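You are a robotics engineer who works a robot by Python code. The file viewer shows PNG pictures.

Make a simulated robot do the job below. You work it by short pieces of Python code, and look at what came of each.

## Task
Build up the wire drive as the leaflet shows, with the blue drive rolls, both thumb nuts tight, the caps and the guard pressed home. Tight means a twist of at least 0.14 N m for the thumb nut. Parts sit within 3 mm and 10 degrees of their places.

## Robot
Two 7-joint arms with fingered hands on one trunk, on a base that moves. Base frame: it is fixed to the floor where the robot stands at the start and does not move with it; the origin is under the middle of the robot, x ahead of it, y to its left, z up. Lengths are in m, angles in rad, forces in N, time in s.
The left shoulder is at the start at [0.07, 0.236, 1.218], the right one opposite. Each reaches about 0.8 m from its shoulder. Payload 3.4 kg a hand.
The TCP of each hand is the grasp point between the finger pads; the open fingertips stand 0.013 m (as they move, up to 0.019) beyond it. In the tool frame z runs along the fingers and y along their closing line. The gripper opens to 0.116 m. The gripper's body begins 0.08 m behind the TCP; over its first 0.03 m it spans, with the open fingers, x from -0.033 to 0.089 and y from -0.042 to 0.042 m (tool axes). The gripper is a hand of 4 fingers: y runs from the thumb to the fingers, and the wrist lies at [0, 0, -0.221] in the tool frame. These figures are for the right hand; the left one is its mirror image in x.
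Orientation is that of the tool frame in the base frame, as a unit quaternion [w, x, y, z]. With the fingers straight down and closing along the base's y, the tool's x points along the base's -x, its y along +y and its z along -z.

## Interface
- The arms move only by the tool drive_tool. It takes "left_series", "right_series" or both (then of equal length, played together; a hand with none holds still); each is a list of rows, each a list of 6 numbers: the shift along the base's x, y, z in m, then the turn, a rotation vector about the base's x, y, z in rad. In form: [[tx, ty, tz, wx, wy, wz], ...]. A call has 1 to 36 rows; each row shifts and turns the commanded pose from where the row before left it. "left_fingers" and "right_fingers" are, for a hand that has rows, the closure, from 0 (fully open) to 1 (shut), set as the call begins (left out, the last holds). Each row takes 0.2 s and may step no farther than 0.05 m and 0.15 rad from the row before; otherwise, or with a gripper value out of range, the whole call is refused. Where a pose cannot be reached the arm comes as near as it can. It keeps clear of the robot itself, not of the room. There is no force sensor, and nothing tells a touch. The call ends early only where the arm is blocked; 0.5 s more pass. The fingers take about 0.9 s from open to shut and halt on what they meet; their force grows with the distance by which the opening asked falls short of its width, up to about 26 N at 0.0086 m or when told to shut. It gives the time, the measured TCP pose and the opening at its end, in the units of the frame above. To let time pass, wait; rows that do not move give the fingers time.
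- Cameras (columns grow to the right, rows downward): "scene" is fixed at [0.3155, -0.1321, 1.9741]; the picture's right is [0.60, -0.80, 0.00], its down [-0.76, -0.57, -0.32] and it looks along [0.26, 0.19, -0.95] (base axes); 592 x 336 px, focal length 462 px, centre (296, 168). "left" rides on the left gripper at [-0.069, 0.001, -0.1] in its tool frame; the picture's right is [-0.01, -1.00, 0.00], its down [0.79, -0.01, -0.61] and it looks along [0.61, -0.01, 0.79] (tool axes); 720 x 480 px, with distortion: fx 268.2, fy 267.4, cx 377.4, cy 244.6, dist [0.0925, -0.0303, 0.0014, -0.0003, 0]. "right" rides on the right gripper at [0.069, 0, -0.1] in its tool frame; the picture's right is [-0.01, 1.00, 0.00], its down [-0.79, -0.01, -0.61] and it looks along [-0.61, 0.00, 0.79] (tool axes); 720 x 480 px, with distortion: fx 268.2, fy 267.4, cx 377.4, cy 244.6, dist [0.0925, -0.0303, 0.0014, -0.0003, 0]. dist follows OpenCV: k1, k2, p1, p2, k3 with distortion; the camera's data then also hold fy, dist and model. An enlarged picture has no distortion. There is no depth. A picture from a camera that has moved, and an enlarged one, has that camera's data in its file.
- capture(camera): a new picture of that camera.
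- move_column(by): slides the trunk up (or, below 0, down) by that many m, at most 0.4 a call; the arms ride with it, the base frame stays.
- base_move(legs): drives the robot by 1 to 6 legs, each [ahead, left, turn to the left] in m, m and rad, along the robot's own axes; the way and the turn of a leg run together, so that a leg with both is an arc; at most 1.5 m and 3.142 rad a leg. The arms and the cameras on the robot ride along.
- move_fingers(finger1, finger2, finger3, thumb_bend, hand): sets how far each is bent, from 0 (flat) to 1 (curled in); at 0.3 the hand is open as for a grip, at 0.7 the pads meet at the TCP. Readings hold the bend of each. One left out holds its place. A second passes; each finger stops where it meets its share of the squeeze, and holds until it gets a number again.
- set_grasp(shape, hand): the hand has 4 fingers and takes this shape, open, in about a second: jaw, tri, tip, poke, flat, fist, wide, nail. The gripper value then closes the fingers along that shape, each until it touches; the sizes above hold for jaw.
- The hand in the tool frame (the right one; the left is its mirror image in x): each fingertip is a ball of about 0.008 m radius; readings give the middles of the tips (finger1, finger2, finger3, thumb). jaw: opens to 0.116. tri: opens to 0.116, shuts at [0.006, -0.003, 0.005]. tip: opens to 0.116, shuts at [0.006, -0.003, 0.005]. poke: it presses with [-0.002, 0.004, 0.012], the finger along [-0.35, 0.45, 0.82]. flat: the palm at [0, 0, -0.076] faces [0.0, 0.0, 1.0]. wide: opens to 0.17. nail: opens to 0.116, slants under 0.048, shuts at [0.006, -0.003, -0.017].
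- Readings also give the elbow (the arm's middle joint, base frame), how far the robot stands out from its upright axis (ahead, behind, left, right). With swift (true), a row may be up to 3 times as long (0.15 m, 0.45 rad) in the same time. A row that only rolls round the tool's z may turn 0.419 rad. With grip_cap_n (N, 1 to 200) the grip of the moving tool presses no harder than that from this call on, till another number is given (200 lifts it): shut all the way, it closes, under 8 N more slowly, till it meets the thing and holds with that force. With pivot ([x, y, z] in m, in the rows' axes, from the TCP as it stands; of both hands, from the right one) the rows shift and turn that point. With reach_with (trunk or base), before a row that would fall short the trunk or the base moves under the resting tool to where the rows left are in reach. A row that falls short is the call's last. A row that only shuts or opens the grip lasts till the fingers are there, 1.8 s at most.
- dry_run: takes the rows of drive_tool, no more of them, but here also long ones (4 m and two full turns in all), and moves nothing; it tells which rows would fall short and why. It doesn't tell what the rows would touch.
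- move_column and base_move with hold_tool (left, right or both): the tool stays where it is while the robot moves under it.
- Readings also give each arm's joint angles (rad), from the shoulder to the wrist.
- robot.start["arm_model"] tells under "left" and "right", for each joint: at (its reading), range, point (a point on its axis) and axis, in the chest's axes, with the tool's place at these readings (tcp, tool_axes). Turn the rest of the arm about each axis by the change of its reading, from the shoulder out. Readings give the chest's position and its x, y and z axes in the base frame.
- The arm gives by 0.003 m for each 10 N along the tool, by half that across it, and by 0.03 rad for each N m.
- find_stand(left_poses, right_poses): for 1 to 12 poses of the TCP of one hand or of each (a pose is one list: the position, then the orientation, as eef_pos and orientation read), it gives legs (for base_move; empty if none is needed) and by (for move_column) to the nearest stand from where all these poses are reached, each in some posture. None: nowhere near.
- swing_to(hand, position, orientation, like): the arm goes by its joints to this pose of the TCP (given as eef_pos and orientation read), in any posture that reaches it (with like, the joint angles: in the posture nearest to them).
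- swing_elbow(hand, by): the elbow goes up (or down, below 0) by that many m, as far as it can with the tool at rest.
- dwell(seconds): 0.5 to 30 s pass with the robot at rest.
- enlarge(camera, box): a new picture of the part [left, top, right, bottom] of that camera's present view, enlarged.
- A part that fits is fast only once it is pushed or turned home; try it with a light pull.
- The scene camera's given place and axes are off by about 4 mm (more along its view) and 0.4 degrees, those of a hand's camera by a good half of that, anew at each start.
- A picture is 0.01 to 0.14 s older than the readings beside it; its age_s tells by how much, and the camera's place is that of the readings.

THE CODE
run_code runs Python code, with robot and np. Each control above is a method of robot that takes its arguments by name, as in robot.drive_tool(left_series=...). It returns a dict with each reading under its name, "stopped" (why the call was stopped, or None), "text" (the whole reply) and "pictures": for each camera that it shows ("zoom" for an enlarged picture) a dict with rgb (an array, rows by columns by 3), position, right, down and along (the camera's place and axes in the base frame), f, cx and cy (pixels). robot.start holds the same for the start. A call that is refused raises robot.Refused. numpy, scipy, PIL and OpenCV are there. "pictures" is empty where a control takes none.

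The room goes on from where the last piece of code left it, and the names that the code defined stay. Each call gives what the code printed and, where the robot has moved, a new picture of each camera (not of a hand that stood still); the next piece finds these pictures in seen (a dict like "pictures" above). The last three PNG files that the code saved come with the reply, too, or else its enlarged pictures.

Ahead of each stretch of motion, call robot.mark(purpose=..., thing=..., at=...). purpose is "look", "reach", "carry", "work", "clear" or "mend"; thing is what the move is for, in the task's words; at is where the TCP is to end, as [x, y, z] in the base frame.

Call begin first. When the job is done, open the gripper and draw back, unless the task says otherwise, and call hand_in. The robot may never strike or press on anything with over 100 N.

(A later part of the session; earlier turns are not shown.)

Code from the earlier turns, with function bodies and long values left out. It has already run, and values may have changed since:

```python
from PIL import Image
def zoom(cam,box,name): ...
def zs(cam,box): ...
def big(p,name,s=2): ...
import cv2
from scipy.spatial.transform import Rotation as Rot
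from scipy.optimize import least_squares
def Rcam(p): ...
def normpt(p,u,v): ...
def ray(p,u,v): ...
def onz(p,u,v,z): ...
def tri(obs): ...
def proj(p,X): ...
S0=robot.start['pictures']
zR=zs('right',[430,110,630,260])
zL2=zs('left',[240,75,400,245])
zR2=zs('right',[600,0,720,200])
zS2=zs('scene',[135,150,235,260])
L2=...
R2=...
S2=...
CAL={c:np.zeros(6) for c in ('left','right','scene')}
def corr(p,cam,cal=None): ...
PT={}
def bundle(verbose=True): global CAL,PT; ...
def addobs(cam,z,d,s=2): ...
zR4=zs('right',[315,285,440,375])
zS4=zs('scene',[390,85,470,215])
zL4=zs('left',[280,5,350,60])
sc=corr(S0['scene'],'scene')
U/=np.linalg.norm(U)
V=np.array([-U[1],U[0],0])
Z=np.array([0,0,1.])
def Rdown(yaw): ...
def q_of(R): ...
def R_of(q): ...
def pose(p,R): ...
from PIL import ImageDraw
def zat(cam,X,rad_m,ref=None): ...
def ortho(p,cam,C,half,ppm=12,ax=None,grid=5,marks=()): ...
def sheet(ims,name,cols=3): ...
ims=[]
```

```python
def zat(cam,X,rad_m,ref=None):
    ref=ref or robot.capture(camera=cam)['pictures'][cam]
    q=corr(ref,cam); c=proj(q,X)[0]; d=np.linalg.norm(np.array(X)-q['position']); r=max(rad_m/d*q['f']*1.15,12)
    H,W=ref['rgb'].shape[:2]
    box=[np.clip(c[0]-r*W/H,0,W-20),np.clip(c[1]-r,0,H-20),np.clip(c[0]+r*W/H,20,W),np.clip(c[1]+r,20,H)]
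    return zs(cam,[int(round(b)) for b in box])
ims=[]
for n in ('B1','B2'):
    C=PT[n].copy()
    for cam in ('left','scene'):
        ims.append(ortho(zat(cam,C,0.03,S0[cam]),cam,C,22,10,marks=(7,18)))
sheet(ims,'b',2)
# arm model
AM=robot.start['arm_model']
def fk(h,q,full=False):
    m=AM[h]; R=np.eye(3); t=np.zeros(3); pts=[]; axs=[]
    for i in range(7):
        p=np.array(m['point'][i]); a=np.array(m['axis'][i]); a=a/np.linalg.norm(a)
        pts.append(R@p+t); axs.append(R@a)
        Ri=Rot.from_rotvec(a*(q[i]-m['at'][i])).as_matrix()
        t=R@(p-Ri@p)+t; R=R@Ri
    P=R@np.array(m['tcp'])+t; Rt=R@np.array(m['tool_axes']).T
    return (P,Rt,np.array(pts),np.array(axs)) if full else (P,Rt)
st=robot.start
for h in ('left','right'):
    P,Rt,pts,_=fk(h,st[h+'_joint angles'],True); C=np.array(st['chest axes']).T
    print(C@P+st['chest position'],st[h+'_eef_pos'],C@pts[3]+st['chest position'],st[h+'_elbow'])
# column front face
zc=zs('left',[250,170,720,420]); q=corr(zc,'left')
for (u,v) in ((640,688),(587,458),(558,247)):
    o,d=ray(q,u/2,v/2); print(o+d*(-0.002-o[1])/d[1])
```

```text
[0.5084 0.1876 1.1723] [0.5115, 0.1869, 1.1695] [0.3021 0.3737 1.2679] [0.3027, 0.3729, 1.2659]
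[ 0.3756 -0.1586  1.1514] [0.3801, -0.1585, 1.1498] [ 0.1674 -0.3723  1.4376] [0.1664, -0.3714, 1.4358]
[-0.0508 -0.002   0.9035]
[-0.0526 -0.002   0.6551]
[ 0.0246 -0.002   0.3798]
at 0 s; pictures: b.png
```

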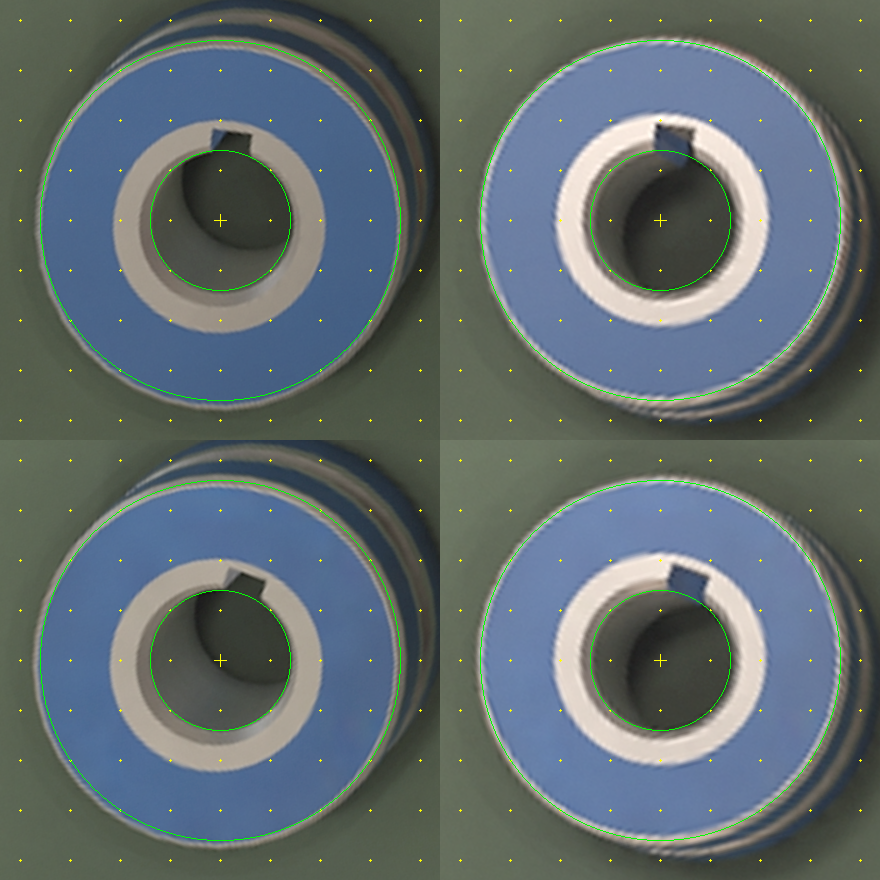

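```python
LAST={k:v for k,v in robot.start.items()}
CMD={h:(np.array(LAST[h+'_eef_pos']),R_of(LAST[h+'_orientation'])) for h in ('left','right')}
def meas(h): return np.array(LAST[h+'_eef_pos']),R_of(LAST[h+'_orientation'])
def yaw_of(R): 
    y=R.as_matrix()[:,1]; return np.degrees(np.arctan2(-y[0],y[1]))
def upd(r):
    for k,v in r.items():
        if k!='pictures': LAST[k]=v
    return r
def show(h):
    P,R=meas(h); Pc,Rc=CMD[h]
    print('t',LAST['time'],h,'P',P,'yaw %.1f'%yaw_of(R),'err mm',(P-Pc)*1000,'rot deg',np.degrees((R*Rc.inv()).as_rotvec()).round(2),'w',LAST[h+'_width'],'stopped',LAST['stopped'])
    print('   q',LAST[h+'_joint angles'],'elbow',LAST[h+'_elbow'])
    print('   tips',LAST[h+'_fingertips'],'bend',LAST[h+'_bend'])
def Rd(deg): return Rdown(np.radians(deg))
def plan(start,wps,v=0.04,w=0.14,blend=0.02,ease=True,nmin=1):
    """wps: list of (P,R) or (P,R,rotvec_from_previous). returns rows along a corner-rounded path"""
    P0,R0=start; Ps=[np.array(P0,float)]; Rs=[R0]; 
    for wp in wps:
        P1=np.array(wp[0],float); R1=wp[1]; rv=(R1*Rs[-1].inv()).as_rotvec() if len(wp)<3 else np.array(wp[2])
        n=max(2,int(np.ceil(max(np.linalg.norm(P1-Ps[-1])/0.001,np.linalg.norm(rv)/(0.001*w/v)))))
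        Pa,Ra=Ps[-1],Rs[-1]
        for i in range(1,n+1):
            Ps.append(Pa+(P1-Pa)*i/n); Rs.append(Rot.from_rotvec(rv*i/n)*Ra)
    Ps=np.array(Ps); Q=np.array([r.as_quat() for r in Rs])
    for i in range(1,len(Q)):
        if Q[i]@Q[i-1]<0: Q[i]*=-1
    k=int(blend/0.001)
    if k>0 and len(wps)>1:
        A=np.hstack([Ps,Q]); B=A.copy()
        for i in range(len(A)):
            m=min(k,i,len(A)-1-i); B[i]=A[i-m:i+m+1].mean(0)
        Ps=B[:,:3]; Q=B[:,3:]/np.linalg.norm(B[:,3:],axis=1)[:,None]
    RR=Rot.from_quat(Q)
    ds=np.maximum(np.linalg.norm(np.diff(Ps,axis=0),axis=1)/v,(RR[1:]*RR[:-1].inv()).magnitude()/w)+1e-9
    s=np.r_[0,np.cumsum(ds)]; T=s[-1]
    n=max(nmin,int(np.ceil(T-1e-6)))
    wt=np.ones(n)
    if ease and n>=3: wt=np.r_[0.4,np.ones(n-1),0.6,0.25] if T>n-1+0.0 else wt
    c=np.r_[0,np.cumsum(wt)]/wt.sum()*T
    from scipy.spatial.transform import Slerp
    c=np.clip(c,0,T); Pi=np.stack([np.interp(c,s,Ps[:,j]) for j in range(3)],1); Ri=Slerp(s,RR)(c)
    return [list(map(float,np.r_[Pi[i+1]-Pi[i],(Ri[i+1]*Ri[i].inv()).as_rotvec()])) for i in range(len(c)-1)]
def apply_rows(st,rows):
    P,R=st
    for r in rows: P=P+np.array(r[:3]); R=Rot.from_rotvec(r[3:])*R
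    return P,R
def drive(h,rows,f=None,quiet=False,**kw):
    for i in range(0,len(rows),36):
        a={h+'_series':rows[i:i+36]}
        if f is not None: a[h+'_fingers']=float(f)
        r=upd(robot.drive_tool(**a,**kw)); CMD[h]=apply_rows(CMD[h],rows[i:i+36])
        if r['stopped']: print('STOPPED',r['text']); break
    if not quiet: show(h)
    return r
def go(h,wps,f=None,v=0.04,w=0.14,blend=0.02,ease=True,nmin=1,quiet=False,**kw):
    return drive(h,plan(CMD[h],wps,v,w,blend,ease,nmin),f,quiet,**kw)
def dry(h,wps,start=None):
    P,R=CMD[h]; rows=[]
    for wp in wps:
        rv=(wp[1]*R.inv()).as_rotvec() if len(wp)<3 else np.array(wp[2])
        rows.append(list(map(float,np.r_[np.array(wp[0])-P,rv]))); P,R=np.array(wp[0]),wp[1]
    r=robot.dry_run(**{h+'_series':rows}); print(r['text']); return r
def at(P,z): return np.array([P[0],P[1],z])
dry('left',[(at(PT['B1'],0.90),Rd(-80)),(at(PT['B1'],0.82),Rd(-80)),(at(PT['B1'],0.96),Rd(-60)),(at(PT['DR'],0.96),Rd(58)),(at(PT['DR'],0.90),Rd(58)),(at(PT['DR'],0.97),Rd(58)),(at(PT['B2'],0.95),Rd(110)),(at(PT['B2'],0.82),Rd(110)),(at(PT['B2'],0.96),Rd(90)),(at(PT['DL'],0.96),Rd(-20)),(at(PT['DL'],0.90),Rd(-20))]);
```

```text
every row is in reach
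left fingertips at the last pose, as now bent (base frame): [[0.494, 0.124, 0.896], [0.458, 0.137, 0.896], [0.413, 0.013, 0.896], [0.449, 0.0, 0.896]]
at 0 s; pictures: scene
```

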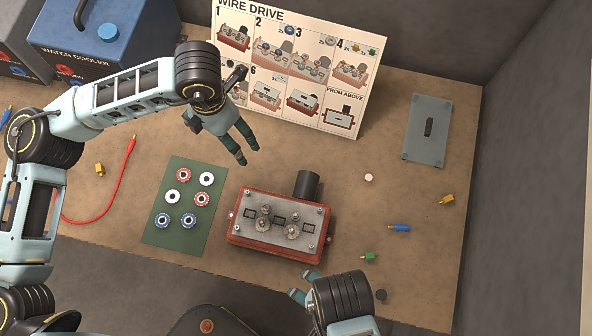

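```python
robot.mark(purpose='reach',thing='blue drive roll',at=[float(x) for x in at(PT['B1'],0.83)])
r=upd(robot.set_grasp(shape='tri',hand='left')); show('left')
r=go('left',[(at(PT['B1'],0.94),Rd(-80)),(at(PT['B1'],0.875),Rd(-80))],f=0.56)
print(r['text']); print(r['pictures'].keys())
```

```text
t 0.9 left P [0.5115 0.1872 1.17  ] yaw -0.0 err mm [0.  0.3 0.5] rot deg [0. 0. 0.] w 0.1163 stopped None
   q [1.74, 0.627, -1.262, 1.424, -1.487, 1.991, -0.733] elbow [0.3027, 0.3729, 1.2659]
   tips [[-0.0188, 0.0658, 0.0051], [0.0189, 0.0656, 0.005], [0.019, -0.0662, 0.0042], [-0.0187, -0.0654, 0.0052]] bend [0.3, 0.3, 0.3, 0.3]
t 5.0 left P [0.3574 0.2357 0.8789] yaw -79.9 err mm [-1.9585  0.685   3.9   ] rot deg [-0.06 -0.25  0.14] w 0.0508 stopped None
   q [1.342, 1.194, -1.733, 2.229, -1.878, 1.328, -1.885] elbow [0.1945, 0.4793, 1.1804]
   tips [[-0.0191, 0.0343, 0.0056], [0.0194, 0.0336, 0.0062], [0.0189, -0.0322, 0.0043], [-0.0186, -0.0335, 0.0054]] bend [0.52, 0.52, 0.53, 0.53]
time: 5.0
left_eef_pos: [0.3574, 0.2357, 0.8789]
left_orientation: [0.002, 0.642, 0.767, 0.001]
left_width: 0.0508
left_shape: tri
left_bend: [0.52, 0.52, 0.53, 0.53]
left_fingertips: [[-0.0191, 0.0343, 0.0056], [0.0194, 0.0336, 0.0062], [0.0189, -0.0322, 0.0043], [-0.0186, -0.0335, 0.0054]]
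left_joint angles: [1.342, 1.194, -1.733, 2.229, -1.878, 1.328, -1.885]
left_elbow: [0.1945, 0.4793, 1.1804]
right_eef_pos: [0.3801, -0.1582, 1.1501]
right_orientation: [-0.001, 0.0, 1.0, -0.001]
right_width: 0.1157
right_shape: jaw
right_bend: [0.3, 0.3, 0.3, 0.3]
right_fingertips: [[0.0186, 0.0669, 0.0043], [-0.0189, 0.0661, 0.0049], [-0.0191, -0.0661, 0.0044], [0.018, -0.0658, 0.0051]]
right_joint angles: [-0.328, 2.559, 0.698, 2.032, -0.682, 1.293, 2.424]
right_elbow: [0.1687, -0.3735, 1.4325]
left joints allow a turn about the tool's z of: [1.047, -4.887]
trunk travel left (down, up): [-0.725, 0.215]
robot x, y, heading: [-0.0008, -0.0037, -0.004]
stands out: [0.43, 0.263, 0.546, 0.445]
chest position: [0.0032, 0.0002, 1.2158]
chest axes: [[1.0, 0.0, -0.002], [0.0, 1.0, -0.0005], [0.002, 0.0005, 1.0]]
dict_keys([])
at 5 s; pictures: scene, left
```

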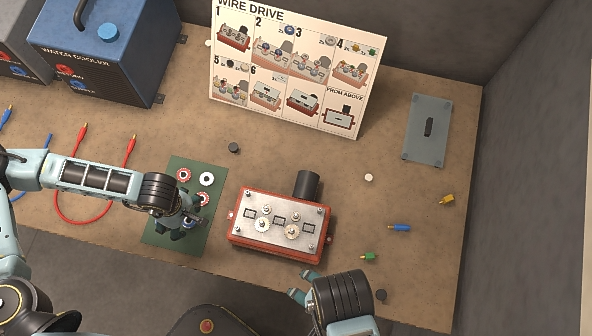

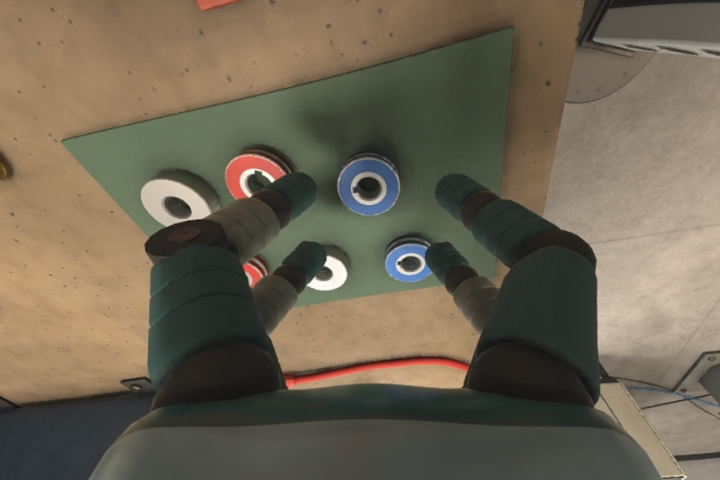

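```python
pl=seen['left']; print({a:b for a,b in pl.items() if a!='rgb'})
zb=zat('left',PT['B1'],0.028,pl); big(zb,'a',1.5)
sheet([ortho(zb,'left',PT['B1'],24,14,marks=(8,18.3))],'b')
big(zs('scene',[170,15,250,75]),'c',2)
```

```text
{'position': array([0.3705, 0.1672, 0.979 ]), 'right': array([-0.9829, -0.1843, -0.0033]), 'down': array([-0.1486,  0.7814,  0.6061]), 'along': array([-0.1091,  0.5962, -0.7954]), 'f': 268.2, 'cx': 377.4, 'cy': 244.6, 'fy': 267.4, 'dist': array([ 0.0925, -0.0303,  0.0014, -0.0003,  0.    ]), 'model': 'radial', 'age_s': 0.05}
at 5 s; pictures: a.png, b.png, c.png
```

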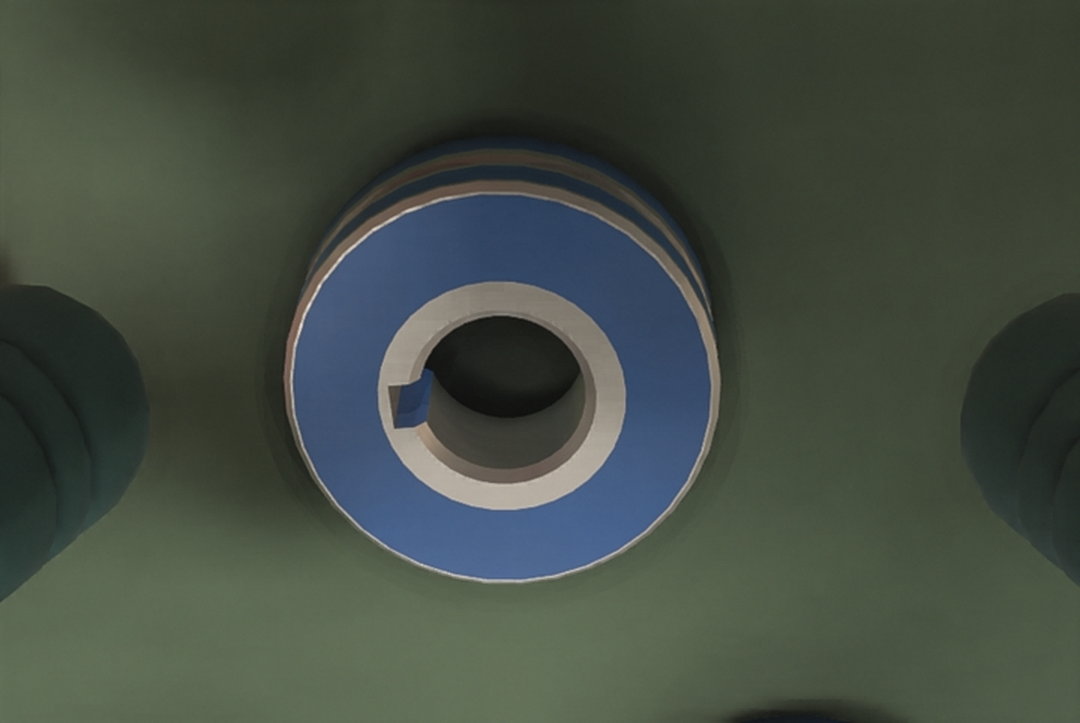

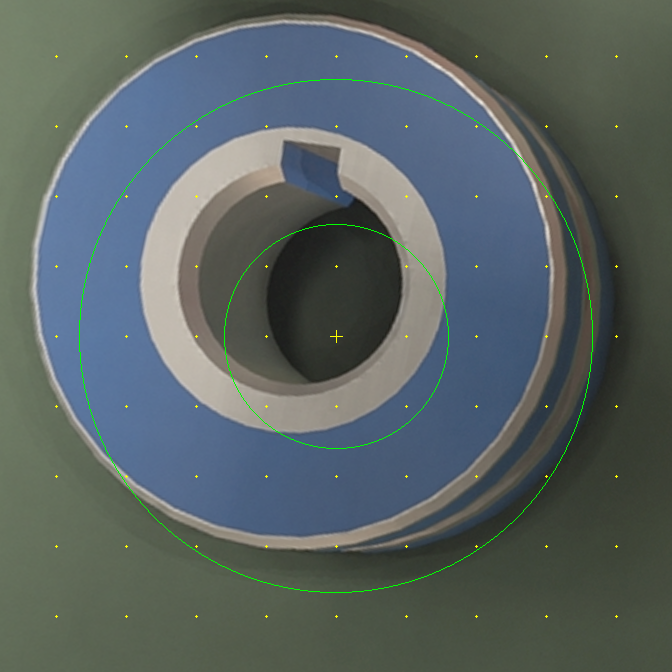

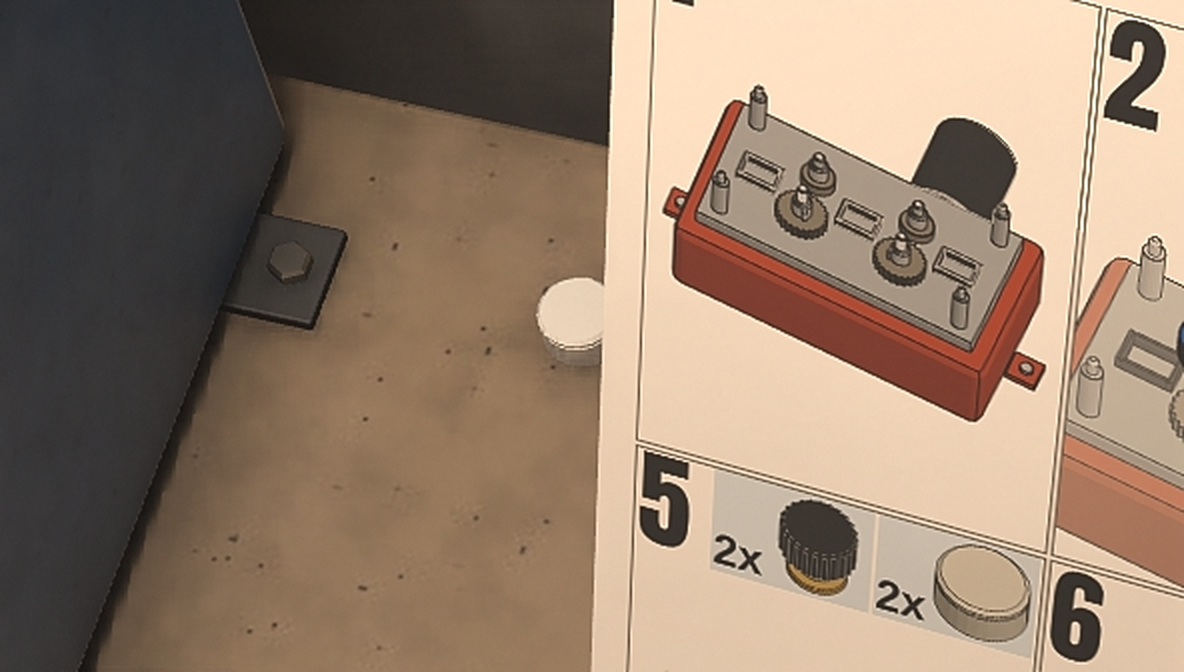

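```python
z5=zs('left',[50,100,330,300]); z6=zs('left',[300,10,560,300])
big(z5,'a',2); big(z6,'b',2)
zS5=zs('scene',[170,15,290,165]); big(zS5,'c',2)
```

```text
at 5 s; pictures: a.png, b.png, c.png
```

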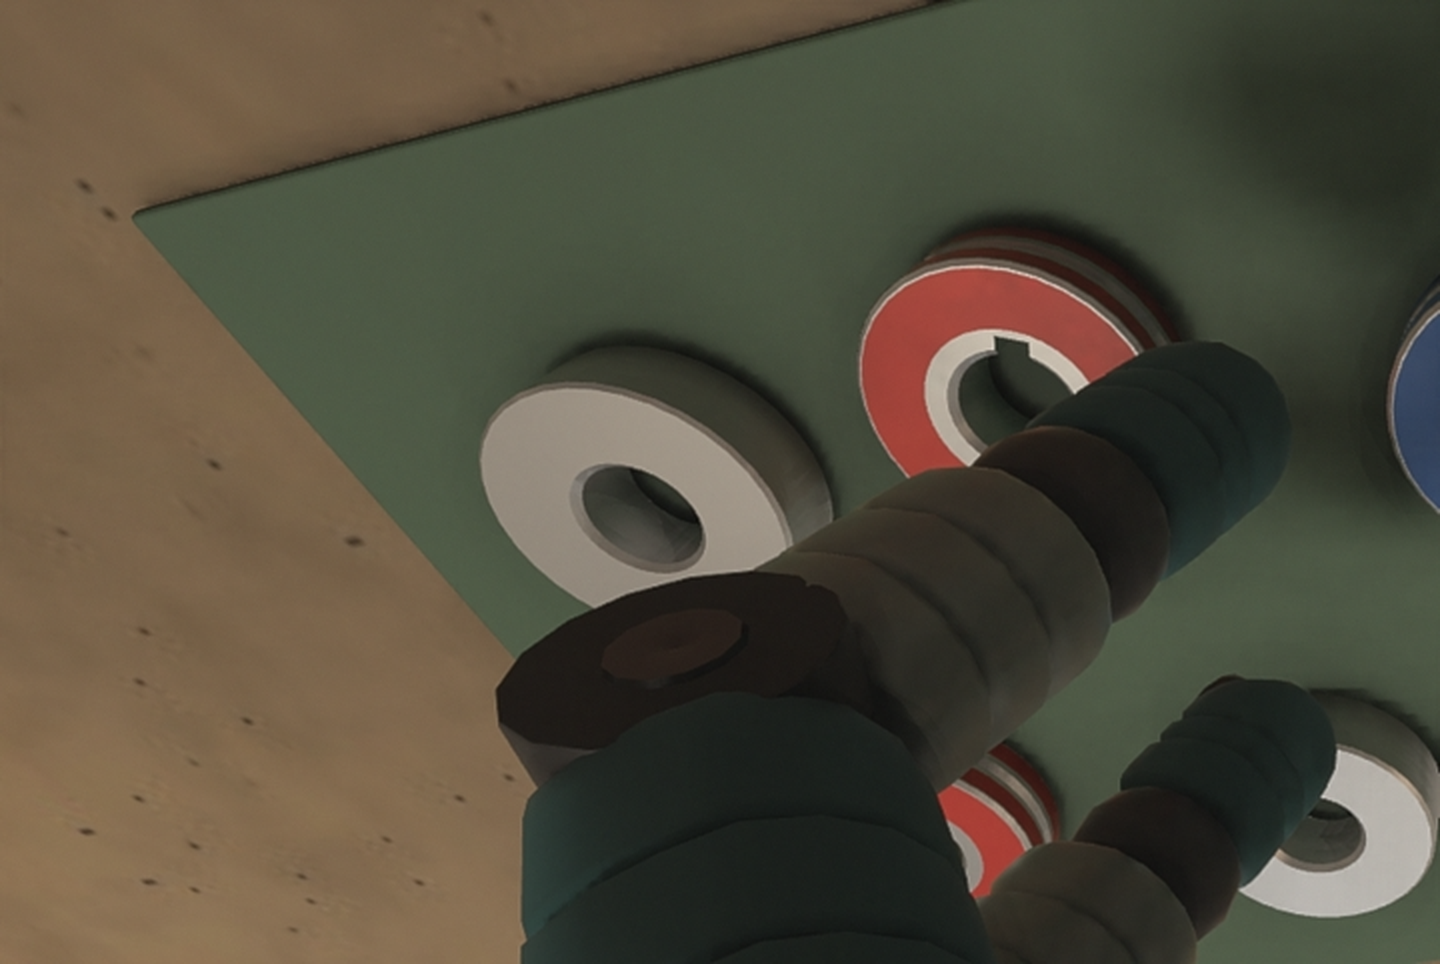

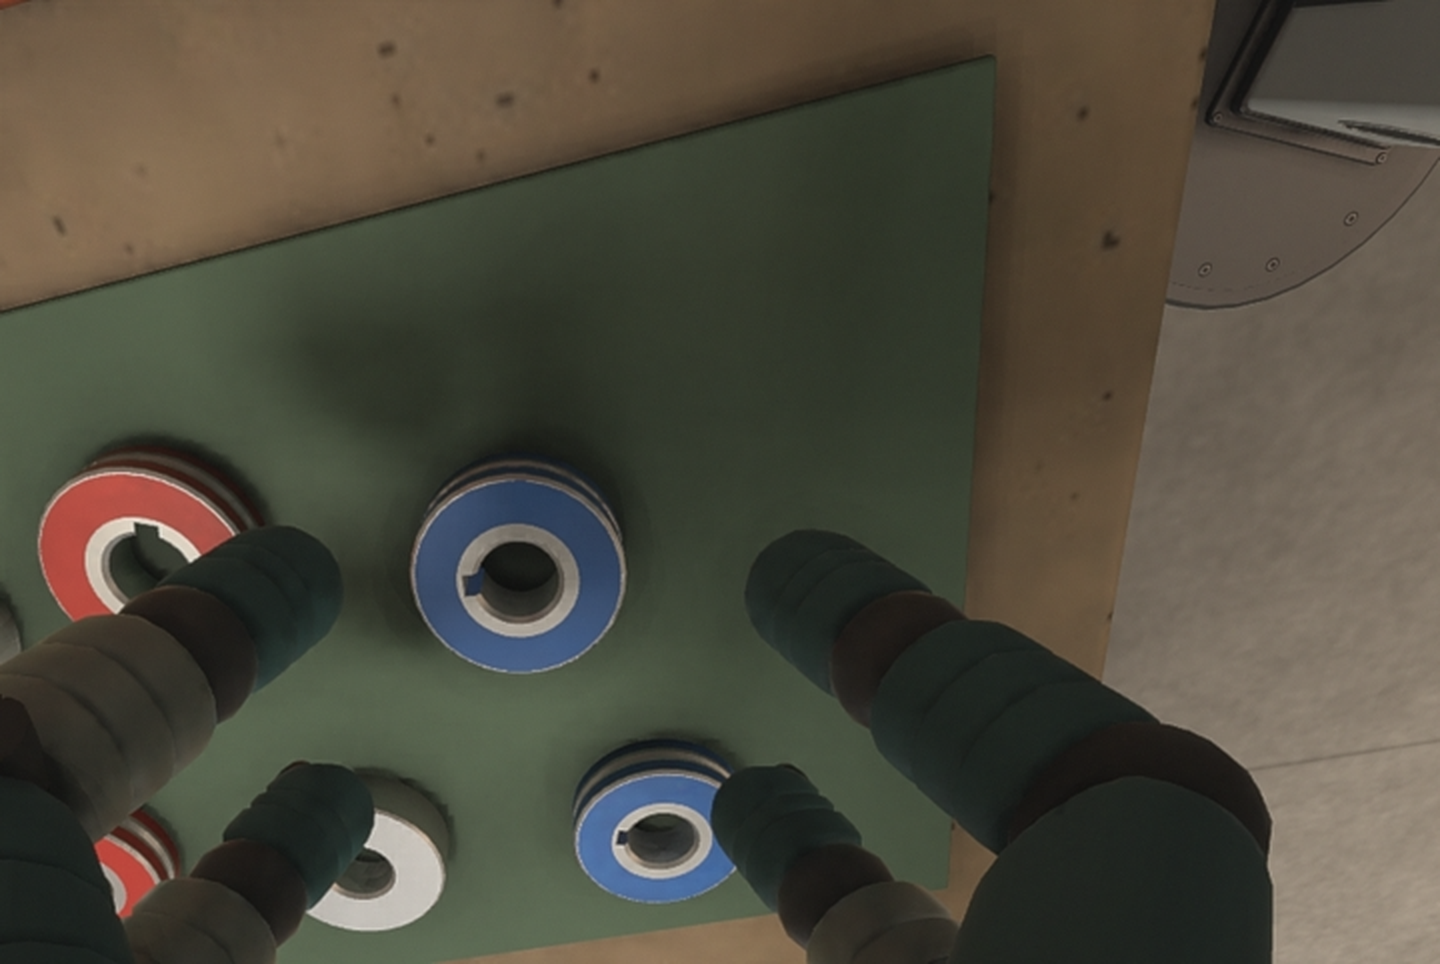

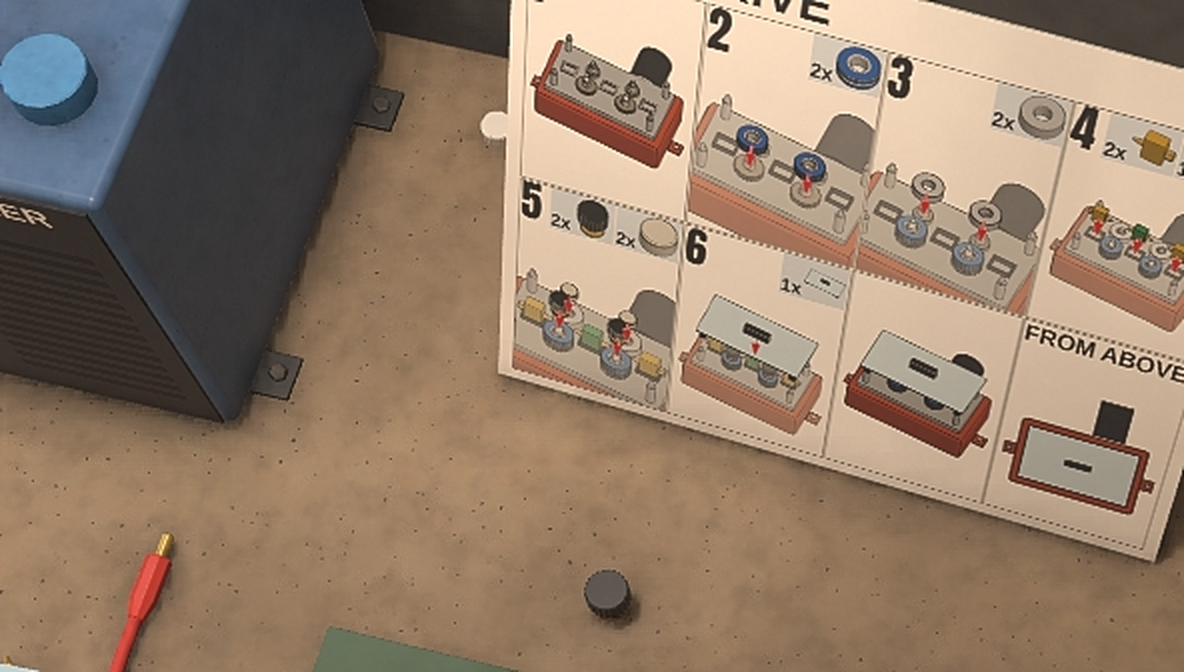

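```python
addobs('left',z5,{'mBR':(133,217),'W1':(640,520),'W2':(1318,834)})
addobs('left',z6,{'mFR':(994,58),'mFL':(947,888),'B1':(519,581),'B2':(662,841)})
addobs('scene',zS5,{'N1':(607,592)})
bundle()
P,R=meas('left')
tips=P+R.apply(LAST['left_fingertips'])
for q in (z6,corr(z6,'left')):
    print(proj(q,tips)*2, 0.008/np.linalg.norm(tips-q['position'],axis=1)*q['f']*2)
print(R.inv().apply(z6['position']-P), R.inv().as_matrix()@Rcam(z6))
```

```text
{'left': array([ 0.001 , -0.0005, -0.002 , -0.0026, -0.0049,  0.0011]), 'right': array([ 0.0047,  0.0008,  0.0019, -0.0026,  0.0027, -0.0005]), 'scene': array([-0.0045, -0.0013,  0.0068,  0.0034,  0.0059, -0.0003])}
B1 [0.3631 0.2356 0.8349] [0.26, 0.31, 0.55, 0.3]
B2 [0.3241 0.2879 0.8354] [0.46, 0.19, 0.28, 0.14]
BL [0.4943 0.1413 0.933 ] [0.31, 0.17, 0.19]
BR [ 0.5622 -0.0206  0.9329] [0.31, 0.27, 0.49]
C1 [ 0.7296 -0.0623  0.8271] [0.21, 0.2]
DL [0.4565 0.0695 0.9266] [0.09, 0.1, 0.13]
DR [0.4843 0.0033 0.9263] [0.14, 0.17, 0.17]
FL [0.4134 0.1077 0.933 ] [0.61, 0.19, 0.69]
FR [ 0.4811 -0.0544  0.9332] [0.08, 0.25, 0.36]
G_fl [ 1.0015 -0.0249  0.8414] [0.09, 0.09]
G_fr [ 1.0434 -0.1252  0.8422] [0.07, 0.07]
G_nl [ 0.819  -0.1011  0.8417] [0.67, 0.5]
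G_nr [ 0.8602 -0.2018  0.8417] [0.61, 0.4]
H_fl [ 0.9507 -0.0983  0.8612] [0.1, 0.1]
H_fr [ 0.9559 -0.1096  0.8615] [0.12, 0.12]
H_nl [ 0.9076 -0.1153  0.8608] [1.48, 0.66]
H_nr [ 0.9121 -0.1267  0.8606] [1.35, 0.62]
N1 [0.5813 0.2676 0.8431] [0.63, 0.33, 0.64]
N2 [ 0.5001 -0.2478  0.8452] [0.42, 0.35, 0.92]
PL [0.4912 0.0842 0.9235] [0.18, 0.26]
PR [0.5187 0.0178 0.9215] [0.05, 0.04, 0.13]
R1 [0.4463 0.3243 0.8347] [0.32, 0.28, 0.46]
R2 [0.4251 0.2458 0.8348] [0.36, 0.04, 0.33]
T_fr [ 1.1492 -0.1695  0.8177] [0.19, 0.18]
W1 [0.4733 0.2697 0.8349] [0.2, 0.82, 0.21, 0.36]
W2 [0.3858 0.3089 0.8348] [0.2, 0.13, 0.3, 0.46]
cBL [0.4999 0.1579 0.8925] [0.06, 0.08]
cBR [ 0.5783 -0.0277  0.8932] [0.15, 0.34, 0.42]
cFL [0.3974 0.1146 0.8951] [0.51, 0.5, 0.53]
cFR [ 0.4745 -0.0716  0.8917] [0.07, 0.07]
g_nf [ 0.557  -0.1641  0.8486] [0.56, 0.04, 0.32]
g_nn [ 0.547  -0.1723  0.8489] [0.77, 0.11, 1.37]
g_of [ 0.5704 -0.1796  0.8491] [0.11, 0.13, 0.51]
g_on [ 0.5612 -0.1881  0.8483] [0.41, 0.07, 1.31]
g_tip [ 0.5437 -0.1587  0.8335] [0.71, 0.28, 1.24]
mBL [0.4702 0.3909 0.824 ] [0.1, 0.13, 0.38]
mBR [0.5311 0.2458 0.8232] [0.34, 0.29, 0.45, 0.06]
mFL [0.2508 0.2994 0.8236] [0.18, 0.19, 0.33]
mFR [0.3122 0.154  0.8229] [0.51, 0.23, 0.05, 0.14]
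sL [0.4385 0.1604 0.8274] [0.01, 0.01]
sR [ 0.5362 -0.0732  0.828 ] [0.1, 0.1, 0.17]
y2_nl [ 0.7924 -0.2449  0.8475] [0.01, 0.01]
y2_nr [ 0.7869 -0.2561  0.8465] [0.63, 0.4]
y2_ol [ 0.808  -0.2545  0.8502] [0.05, 0.05]
y2_or [ 0.8021 -0.2659  0.8498] [0.03, 0.03]
y2_tip [ 0.7784 -0.2446  0.8318] [0.14, 0.13]
[[277.2298 580.3537]
 [326.4758 815.6683]
 [768.4476 823.9752]
 [823.3381 588.7987]] [60.7735 51.9314 52.4733 60.5215]
[[278.6843 585.8144]
 [328.0389 816.2182]
 [763.5042 824.0822]
 [815.6843 593.003 ]] [59.7584 51.1388 51.8255 59.7711]
[-0.0699  0.0012 -0.1   ] [[-0.0084  0.7943  0.6075]
 [-1.     -0.0062 -0.0057]
 [-0.0008 -0.6075  0.7943]]
at 5 s; pictures: none, as the robot has not moved
```

```python
from scipy.ndimage import map_coordinates, gaussian_filter
def edgefit(views,model,x0,search=(10,6,3),draw=None,sig=None,chan=None,minc=1.5,verbose=True):
    """views: list of corrected pictures. model(x)-> list of (points Nx3 polyline, sign). sign: +1 brighter on the left of travel in image, 0 any"""
    x=np.array(x0,float); x0=np.array(x0,float)
    ims=[gaussian_filter(p['rgb'].astype(float),(1.0,1.0,0)) for p in views]
    for S in search:
        T=[]
        for vi,(p,im) in enumerate(zip(views,ims)):
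            H,W=im.shape[:2]
            for ci,(pts,sg) in enumerate(model(x)):
                uv=proj(p,pts); t=np.gradient(uv,axis=0); t/=np.linalg.norm(t,axis=1)[:,None]+1e-12; n=np.stack([-t[:,1],t[:,0]],1)
                s=np.arange(-S,S+.01,0.25)
                smp=uv[:,None,:]+s[None,:,None]*n[:,None,:]-0.5
                prof=np.stack([map_coordinates(im[...,c],[smp[...,1],smp[...,0]],order=1,mode='nearest') for c in range(3)],-1)
                g=np.gradient(prof,0.25,axis=1)
                if callable(sg): G=sg(g)
                elif sg==0: G=np.linalg.norm(g,axis=-1)
                else: G=sg*g.mean(-1)*1.7
                G=G*np.exp(-0.5*(s/(S*1.0))**2)[None]
                for i in range(len(uv)):
                    if not(3<uv[i,0]<W-3 and 3<uv[i,1]<H-3): continue
                    j=np.argmax(G[i])
                    if G[i,j]<minc or j==0 or j==len(s)-1: continue
                    a,b,c=G[i,j-1:j+2]; d=0.5*(a-c)/(a-2*b+c-1e-12)*0.25
                    T.append((vi,ci,i,uv[i]+(s[j]+d)*n[i],n[i]))
        Tv=np.array([t[0] for t in T]);Tc=np.array([t[1] for t in T]);Ti=np.array([t[2] for t in T]);Tp=np.array([t[3] for t in T]);Tn=np.array([t[4] for t in T])
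        def res(x):
            M=model(x); r=np.zeros(len(T))
            for vi,p in enumerate(views):
                for ci,(pts,sg) in enumerate(M):
                    m=(Tv==vi)&(Tc==ci)
                    if m.any(): r[m]=((proj(p,pts[Ti[m]])-Tp[m])*Tn[m]).sum(1)
            if sig is not None: r=np.r_[r,(x-x0)/np.array(sig)]
            return r
        s_=least_squares(res,x,loss='cauchy',f_scale=max(0.7,S/5),x_scale=0.001); x=s_.x
    r=s_.fun[:len(T)]
    if verbose: print('edgefit n',len(T),'inl',int((abs(r)<1).sum()),'med',round(float(np.median(abs(r))),2))
    if draw:
        out=[]
        for vi,p in enumerate(views):
            I=Image.fromarray(np.clip(255*(p['rgb']/255.)**0.75,0,255).astype(np.uint8)); D=ImageDraw.Draw(I)
            for pts,sg in model(x):
                for u,v in proj(p,pts): D.point((u,v),fill=(0,255,0)); D.point((u+1,v),fill=(0,255,0))
            out.append(I)
        sheet(out,draw,2)
    return x
def circ(C,r,n=90,nrm=Z,a0=0,a1=360,e1=None):
    nrm=np.array(nrm,float);nrm/=np.linalg.norm(nrm); e1=U if e1 is None else e1; e1=e1-nrm*(e1@nrm); e1=e1/np.linalg.norm(e1); e2=np.cross(nrm,e1)
    a=np.radians(np.linspace(a0,a1,n,endpoint=(a1-a0)<360))
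    return np.array(C)+r*(np.cos(a)[:,None]*e1+np.sin(a)[:,None]*e2)
# camera calibration for the hands: keep the moderate first fit for the left
CAL['left']=np.array([0.0012,-0.0002,-0.001,-0.002,-0.004,0.0005])
qb=corr(zb,'left')
redg=lambda g: g[...,0]*1.7
nredg=lambda g: -g[...,0]*1.7
x=edgefit([qb],lambda x:[(circ(x[:3],x[3]),nredg),(circ(x[:3],0.018),redg)],[*onz(qb,502/1.5,395/1.5,0.833),0.0106],search=(14,6,3),draw='a'); print(x)
```

```text
edgefit n 180 inl 180 med 0.12
[0.3625 0.2379 0.8309 0.0107]
at 5 s; pictures: a.png
```

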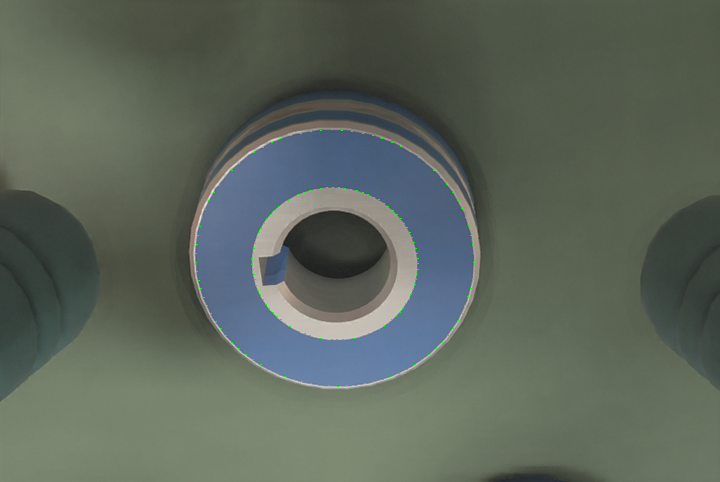

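```python
for z,cam in ((zS2,'scene'),(zL2,'left'),(zR2,'right')):
  q=z
  for n in ('B1','B2'):
    c=onz(q,*(np.array({'scene':S2,'left':L2,'right':R2}[cam][n])/2),0.83)
    x=edgefit([q],lambda x:[(circ([x[0],x[1],0.83],x[2]),nredg),(circ([x[0],x[1],0.83],x[3]),redg)],[c[0],c[1],0.0106,0.018],search=(2,2),verbose=False); print(cam,n,x*1000)
def roll_fit(q,c,draw='a',rad=0.0178):
    return edgefit([q],lambda x:[(circ(x[:3],x[3]),nredg),(circ(x[:3],rad),redg)],[*c,0.0106],search=(14,6,3),draw=draw)
x=roll_fit(qb,onz(qb,502/1.5,395/1.5,0.833),None); print(x)
```

```text
scene B1 [356.1203 236.5323  10.6247  16.8541]
scene B2 [316.5845 289.7056  10.6257  16.8599]
left B1 [360.5494 234.3888  10.5978  17.1313]
left B2 [321.041  287.122   10.6003  17.0761]
right B1 [362.1103 235.0544  10.6504  17.3323]
right B2 [322.7038 288.4557  10.6529  17.3728]
edgefit n 180 inl 180 med 0.12
[0.3626 0.2371 0.8325 0.0106]
at 5 s; pictures: none, as the robot has not moved
```

```python
def off(h):
    P,R=meas(h); Pc,Rc=CMD[h]; return P-Pc,R*Rc.inv()
def tgt(h,P,R=None):
    """commanded pose that should give the measured pose P,R"""
    dP,dR=off(h)
    return (np.array(P)-dP, CMD[h][1] if R is None else dR.inv()*R)
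def clos(w): return float(np.clip(1-w/0.116,0,1))
B1=np.array([0.3626,0.2371,0.8325])
t=tgt('left',at(B1,0.8365),Rd(-80))
go('left',[(t[0]+[0,0,0.02],t[1]),t],f=clos(0.034),v=0.015,blend=0.005)
pl=robot.capture(camera='left')['pictures']['left']
zb2=zat('left',B1,0.034,pl); x=roll_fit(corr(zb2,'left'),B1); print(x)
P,R=meas('left'); print('in tool',R.inv().apply(x[:3]-P)*1000)
```

```text
t 6.4 left P [0.363  0.2372 0.8367] yaw -80.0 err mm [-1.5585  0.785   4.1   ] rot deg [-0.06 -0.25  0.12] w 0.0344 stopped None
   q [1.262, 1.141, -1.772, 2.131, -1.953, 1.241, -1.899] elbow [0.2023, 0.4722, 1.1674]
   tips [[-0.0189, 0.0254, 0.0041], [0.0185, 0.0238, 0.0043], [0.0191, -0.0237, 0.0042], [-0.0187, -0.0247, 0.0044]] bend [0.58, 0.59, 0.59, 0.58]
edgefit n 180 inl 180 med 0.12
[0.3627 0.239  0.831  0.0106]
in tool [1.8013 0.0244 5.6871]
at 6 s; pictures: scene, left, a.png
```

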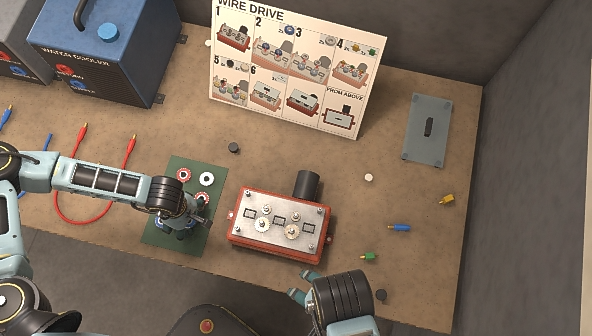

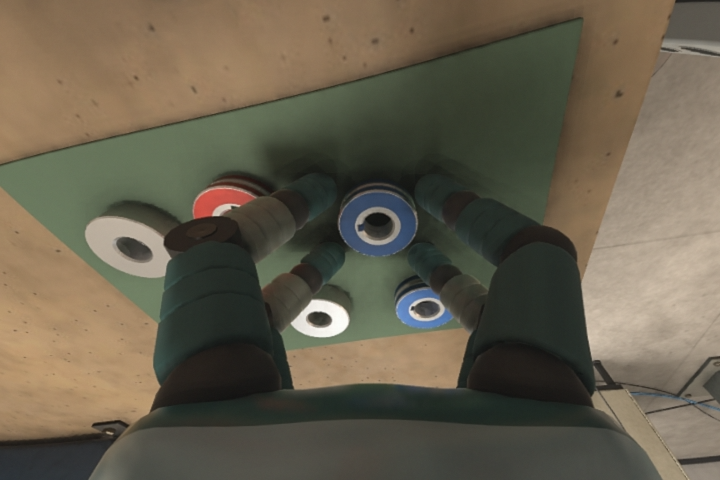

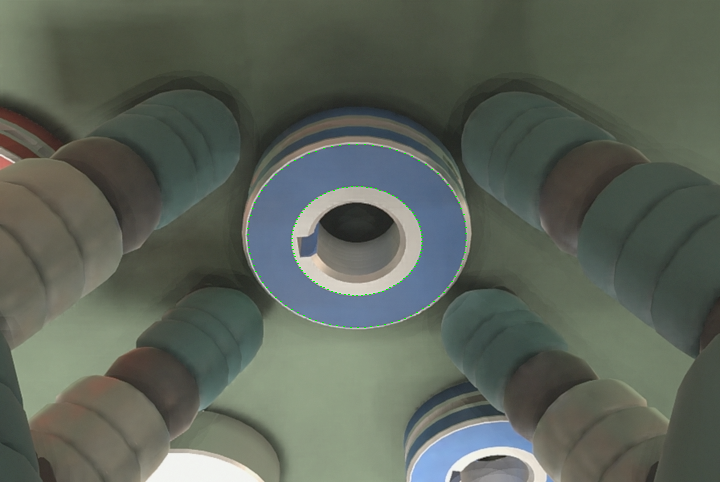

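```python
q2=corr(zb2,'left')
x=edgefit([qb,q2],lambda x:[(circ(x[:3],x[3]),nredg),(circ(x[:3],x[4]),redg)],[*B1,0.0106,0.0178],search=(14,6,3)); print(x)
c1=roll_fit(qb,B1,None);c2=roll_fit(q2,B1,None)
print(tri([(qb,*proj(qb,c1[:3])[0]),(q2,*proj(q2,c2[:3])[0])]))
print(qb['position'],q2['position'],qb['along'],q2['along'])
z7=zs('left',[400,0,640,160]); big(z7,'a',2)
print(proj(corr(z7,'left'),PT['mFR'])*2)
P,R=meas('left'); tips=P+R.apply(LAST['left_fingertips'])
I=Image.fromarray(zb2['rgb']).resize((1440,964)); D=ImageDraw.Draw(I)
for t in tips:
    d=t-q2['position']; L_=np.linalg.norm(d); 
    for u,v in proj(q2,circ(t,0.008,120,d))*2: D.point((u,v),fill=(0,255,0))
I.save('b.png')
```

```text
edgefit n 320 inl 237 med 0.28
[0.3628 0.2354 0.836  0.0104 0.0174]
edgefit n 180 inl 180 med 0.12
edgefit n 180 inl 180 med 0.12
(array([0.363 , 0.2356, 0.8359]), [0.3, 0.3])
[0.3695 0.1662 0.9797] [0.3755 0.1701 0.936 ] [-0.1055  0.5985 -0.7942] [-0.1093  0.599  -0.7933]
[[1138.8606   68.6236]]
at 6 s; pictures: a.png, b.png
```

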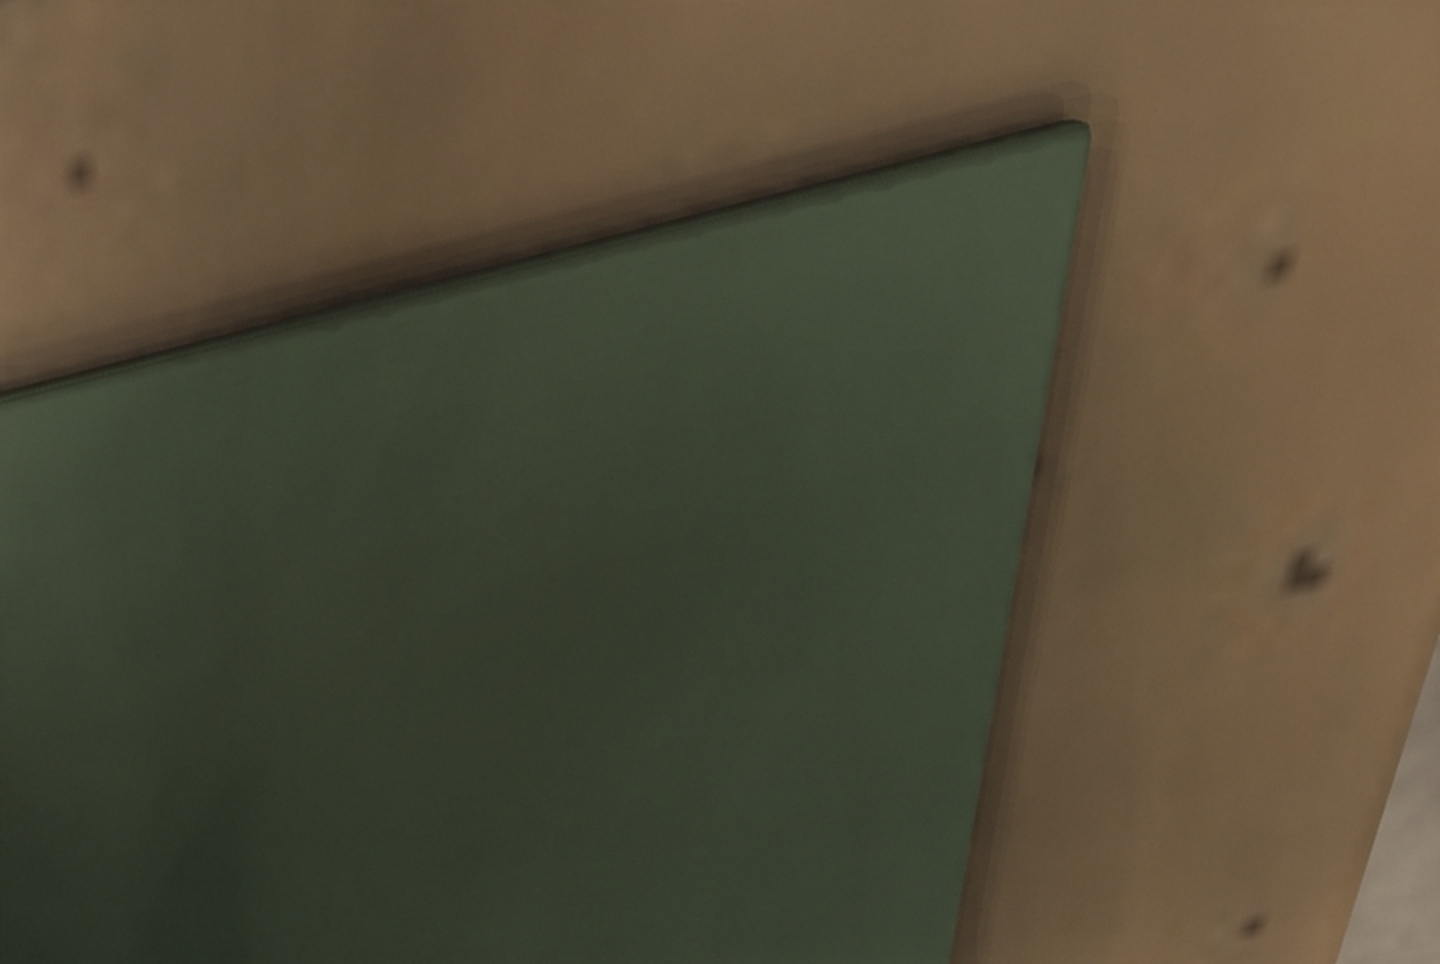

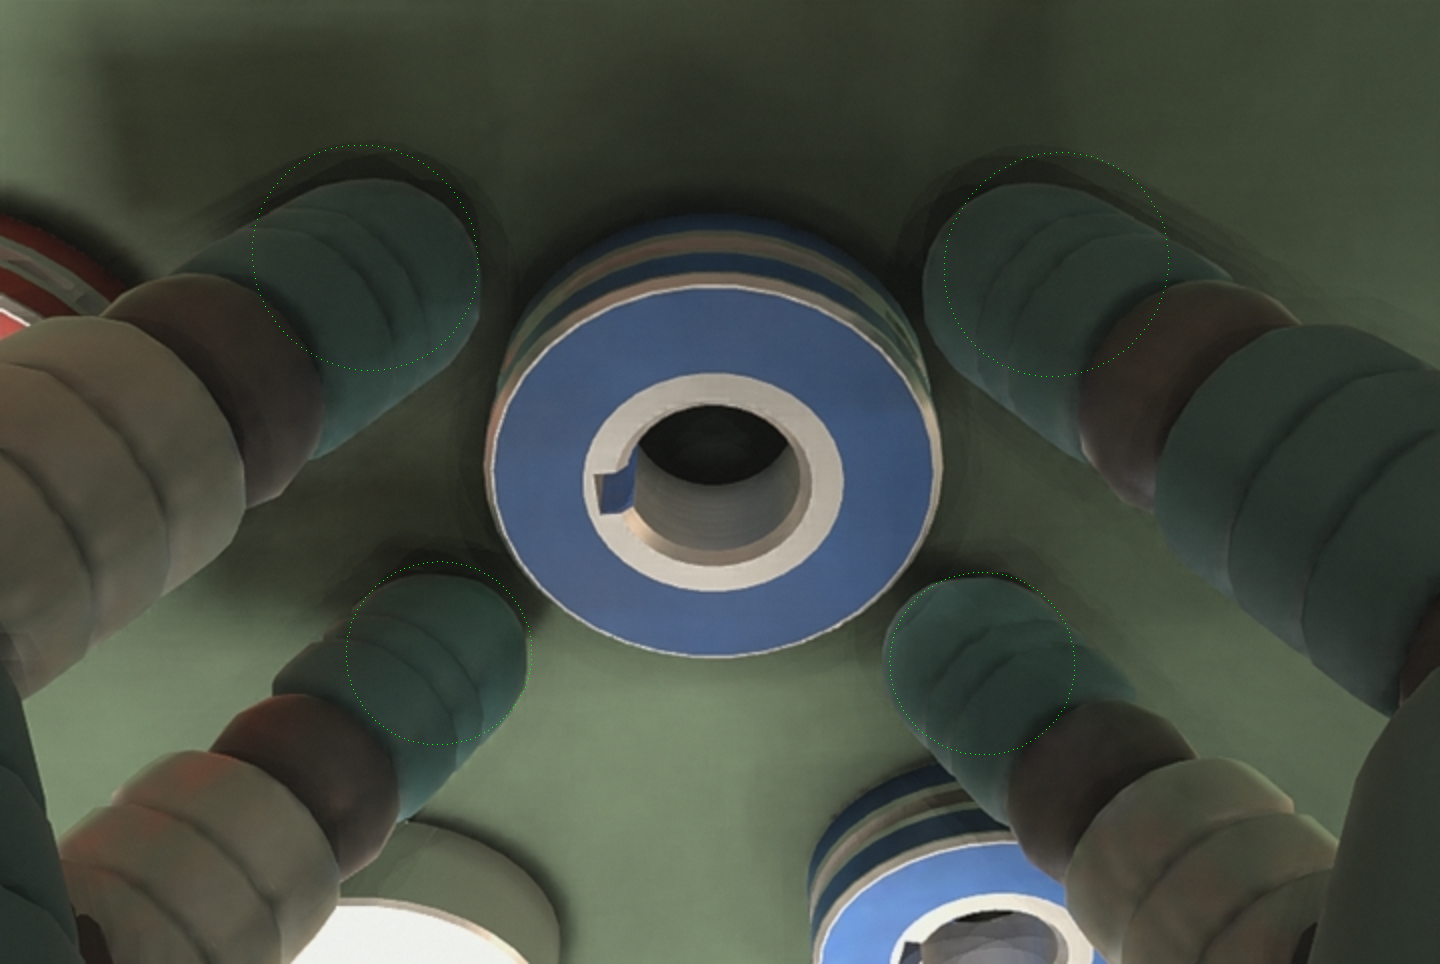

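```python
def rel(p,P,R):
    print(R.inv().apply(p['position']-P)*1000, (R.inv().as_matrix()@Rcam(p)).T.ravel())
rel(S0['left'],np.array(st['left_eef_pos']),R_of(st['left_orientation']))
rel(z6,np.array([0.3574, 0.2357, 0.8789]),R_of([0.002, 0.642, 0.767, 0.001]))
rel(zb2,*meas('left'))
rel(S0['right'],np.array(st['right_eef_pos']),R_of(st['right_orientation']))
for i in range(3):
    r=robot.capture(camera='left'); rel(r['pictures']['left'],*meas('left')); print(r['text'][:200])
r=robot.capture(camera='right'); rel(r['pictures']['right'],*meas('right'))
print(LAST['left_orientation'],type(LAST['left_orientation']))
```

```text
[-70.7      1.6008 -99.6034] [-0.0103 -0.9999  0.0022  0.7941 -0.0096 -0.6077  0.6077 -0.0045  0.7942]
[-69.9147   1.2465 -99.9712] [-0.0084 -1.     -0.0008  0.7943 -0.0062 -0.6075  0.6075 -0.0057  0.7943]
[-67.4393   1.8426 -98.6   ] [-0.0114 -0.9999 -0.0011  0.7945 -0.0084 -0.6072  0.6072 -0.0078  0.7945]
[  71.3003    1.4997 -100.0608] [-0.0089  1.     -0.0019 -0.795  -0.0082 -0.6066 -0.6066 -0.0038  0.795 ]
[-67.4393   1.8426 -98.6   ] [-0.0114 -0.9999 -0.0011  0.7945 -0.0084 -0.6072  0.6072 -0.0078  0.7945]
taken
[-67.4393   1.8426 -98.6   ] [-0.0114 -0.9999 -0.0011  0.7945 -0.0084 -0.6072  0.6072 -0.0078  0.7945]
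taken
[-67.4393   1.8426 -98.6   ] [-0.0114 -0.9999 -0.0011  0.7945 -0.0084 -0.6072  0.6072 -0.0078  0.7945]
taken
[  71.1003    1.4997 -100.0612] [-0.0089  1.     -0.0017 -0.7955 -0.0081 -0.6059 -0.6059 -0.004   0.7955]
[0.0, 0.643, 0.766, 0.0] <class 'list'>
at 6 s; pictures: none, as the robot has not moved
```

```python
def fkw(h,rd=None):
    rd=rd or LAST; P,Rt=fk(h,rd[h+'_joint angles']); C=np.array(rd['chest axes']).T
    return C@P+rd['chest position'],Rot.from_matrix(C@Rt)
for h in ('left','right'):
    P,R=fkw(h); Pm,Rm=meas(h); print(h,(Pm-P)*1000,np.degrees((Rm*R.inv()).as_rotvec()))
print(LAST['chest position'],LAST['chest axes'])
rd={'left_joint angles':[1.342, 1.194, -1.733, 2.229, -1.878, 1.328, -1.885],'chest position':[0.0032, 0.0002, 1.2158],'chest axes':[[1.0, 0.0, -0.002], [0.0, 1.0, -0.0005], [0.002, 0.0005, 1.0]]}
print((np.array([0.3574, 0.2357, 0.8789])-fkw('left',rd)[0])*1000)
# camera-frame circle centres give the true shift (up to the roll's size)
for q,c in ((qb,c1),(q2,c2)): print((c[:3]-q['position'])*1000)
```

```text
left [ 1.375   0.2281 -1.9547] [ 0.0212  0.0979 -0.0419]
right [ 2.9121 -0.0535 -1.942 ] [-0.1353  0.2197 -0.0738]
[0.003, -0.0, 1.2159] [[1.0, 0.0, -0.0019], [0.0, 1.0, -0.0003], [0.0019, 0.0003, 1.0]]
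[ 1.0717  0.9709 -1.8141]
[  -6.8591   70.8936 -147.1633]
[ -12.7507   68.8526 -104.9614]
at 6 s; pictures: none, as the robot has not moved
```

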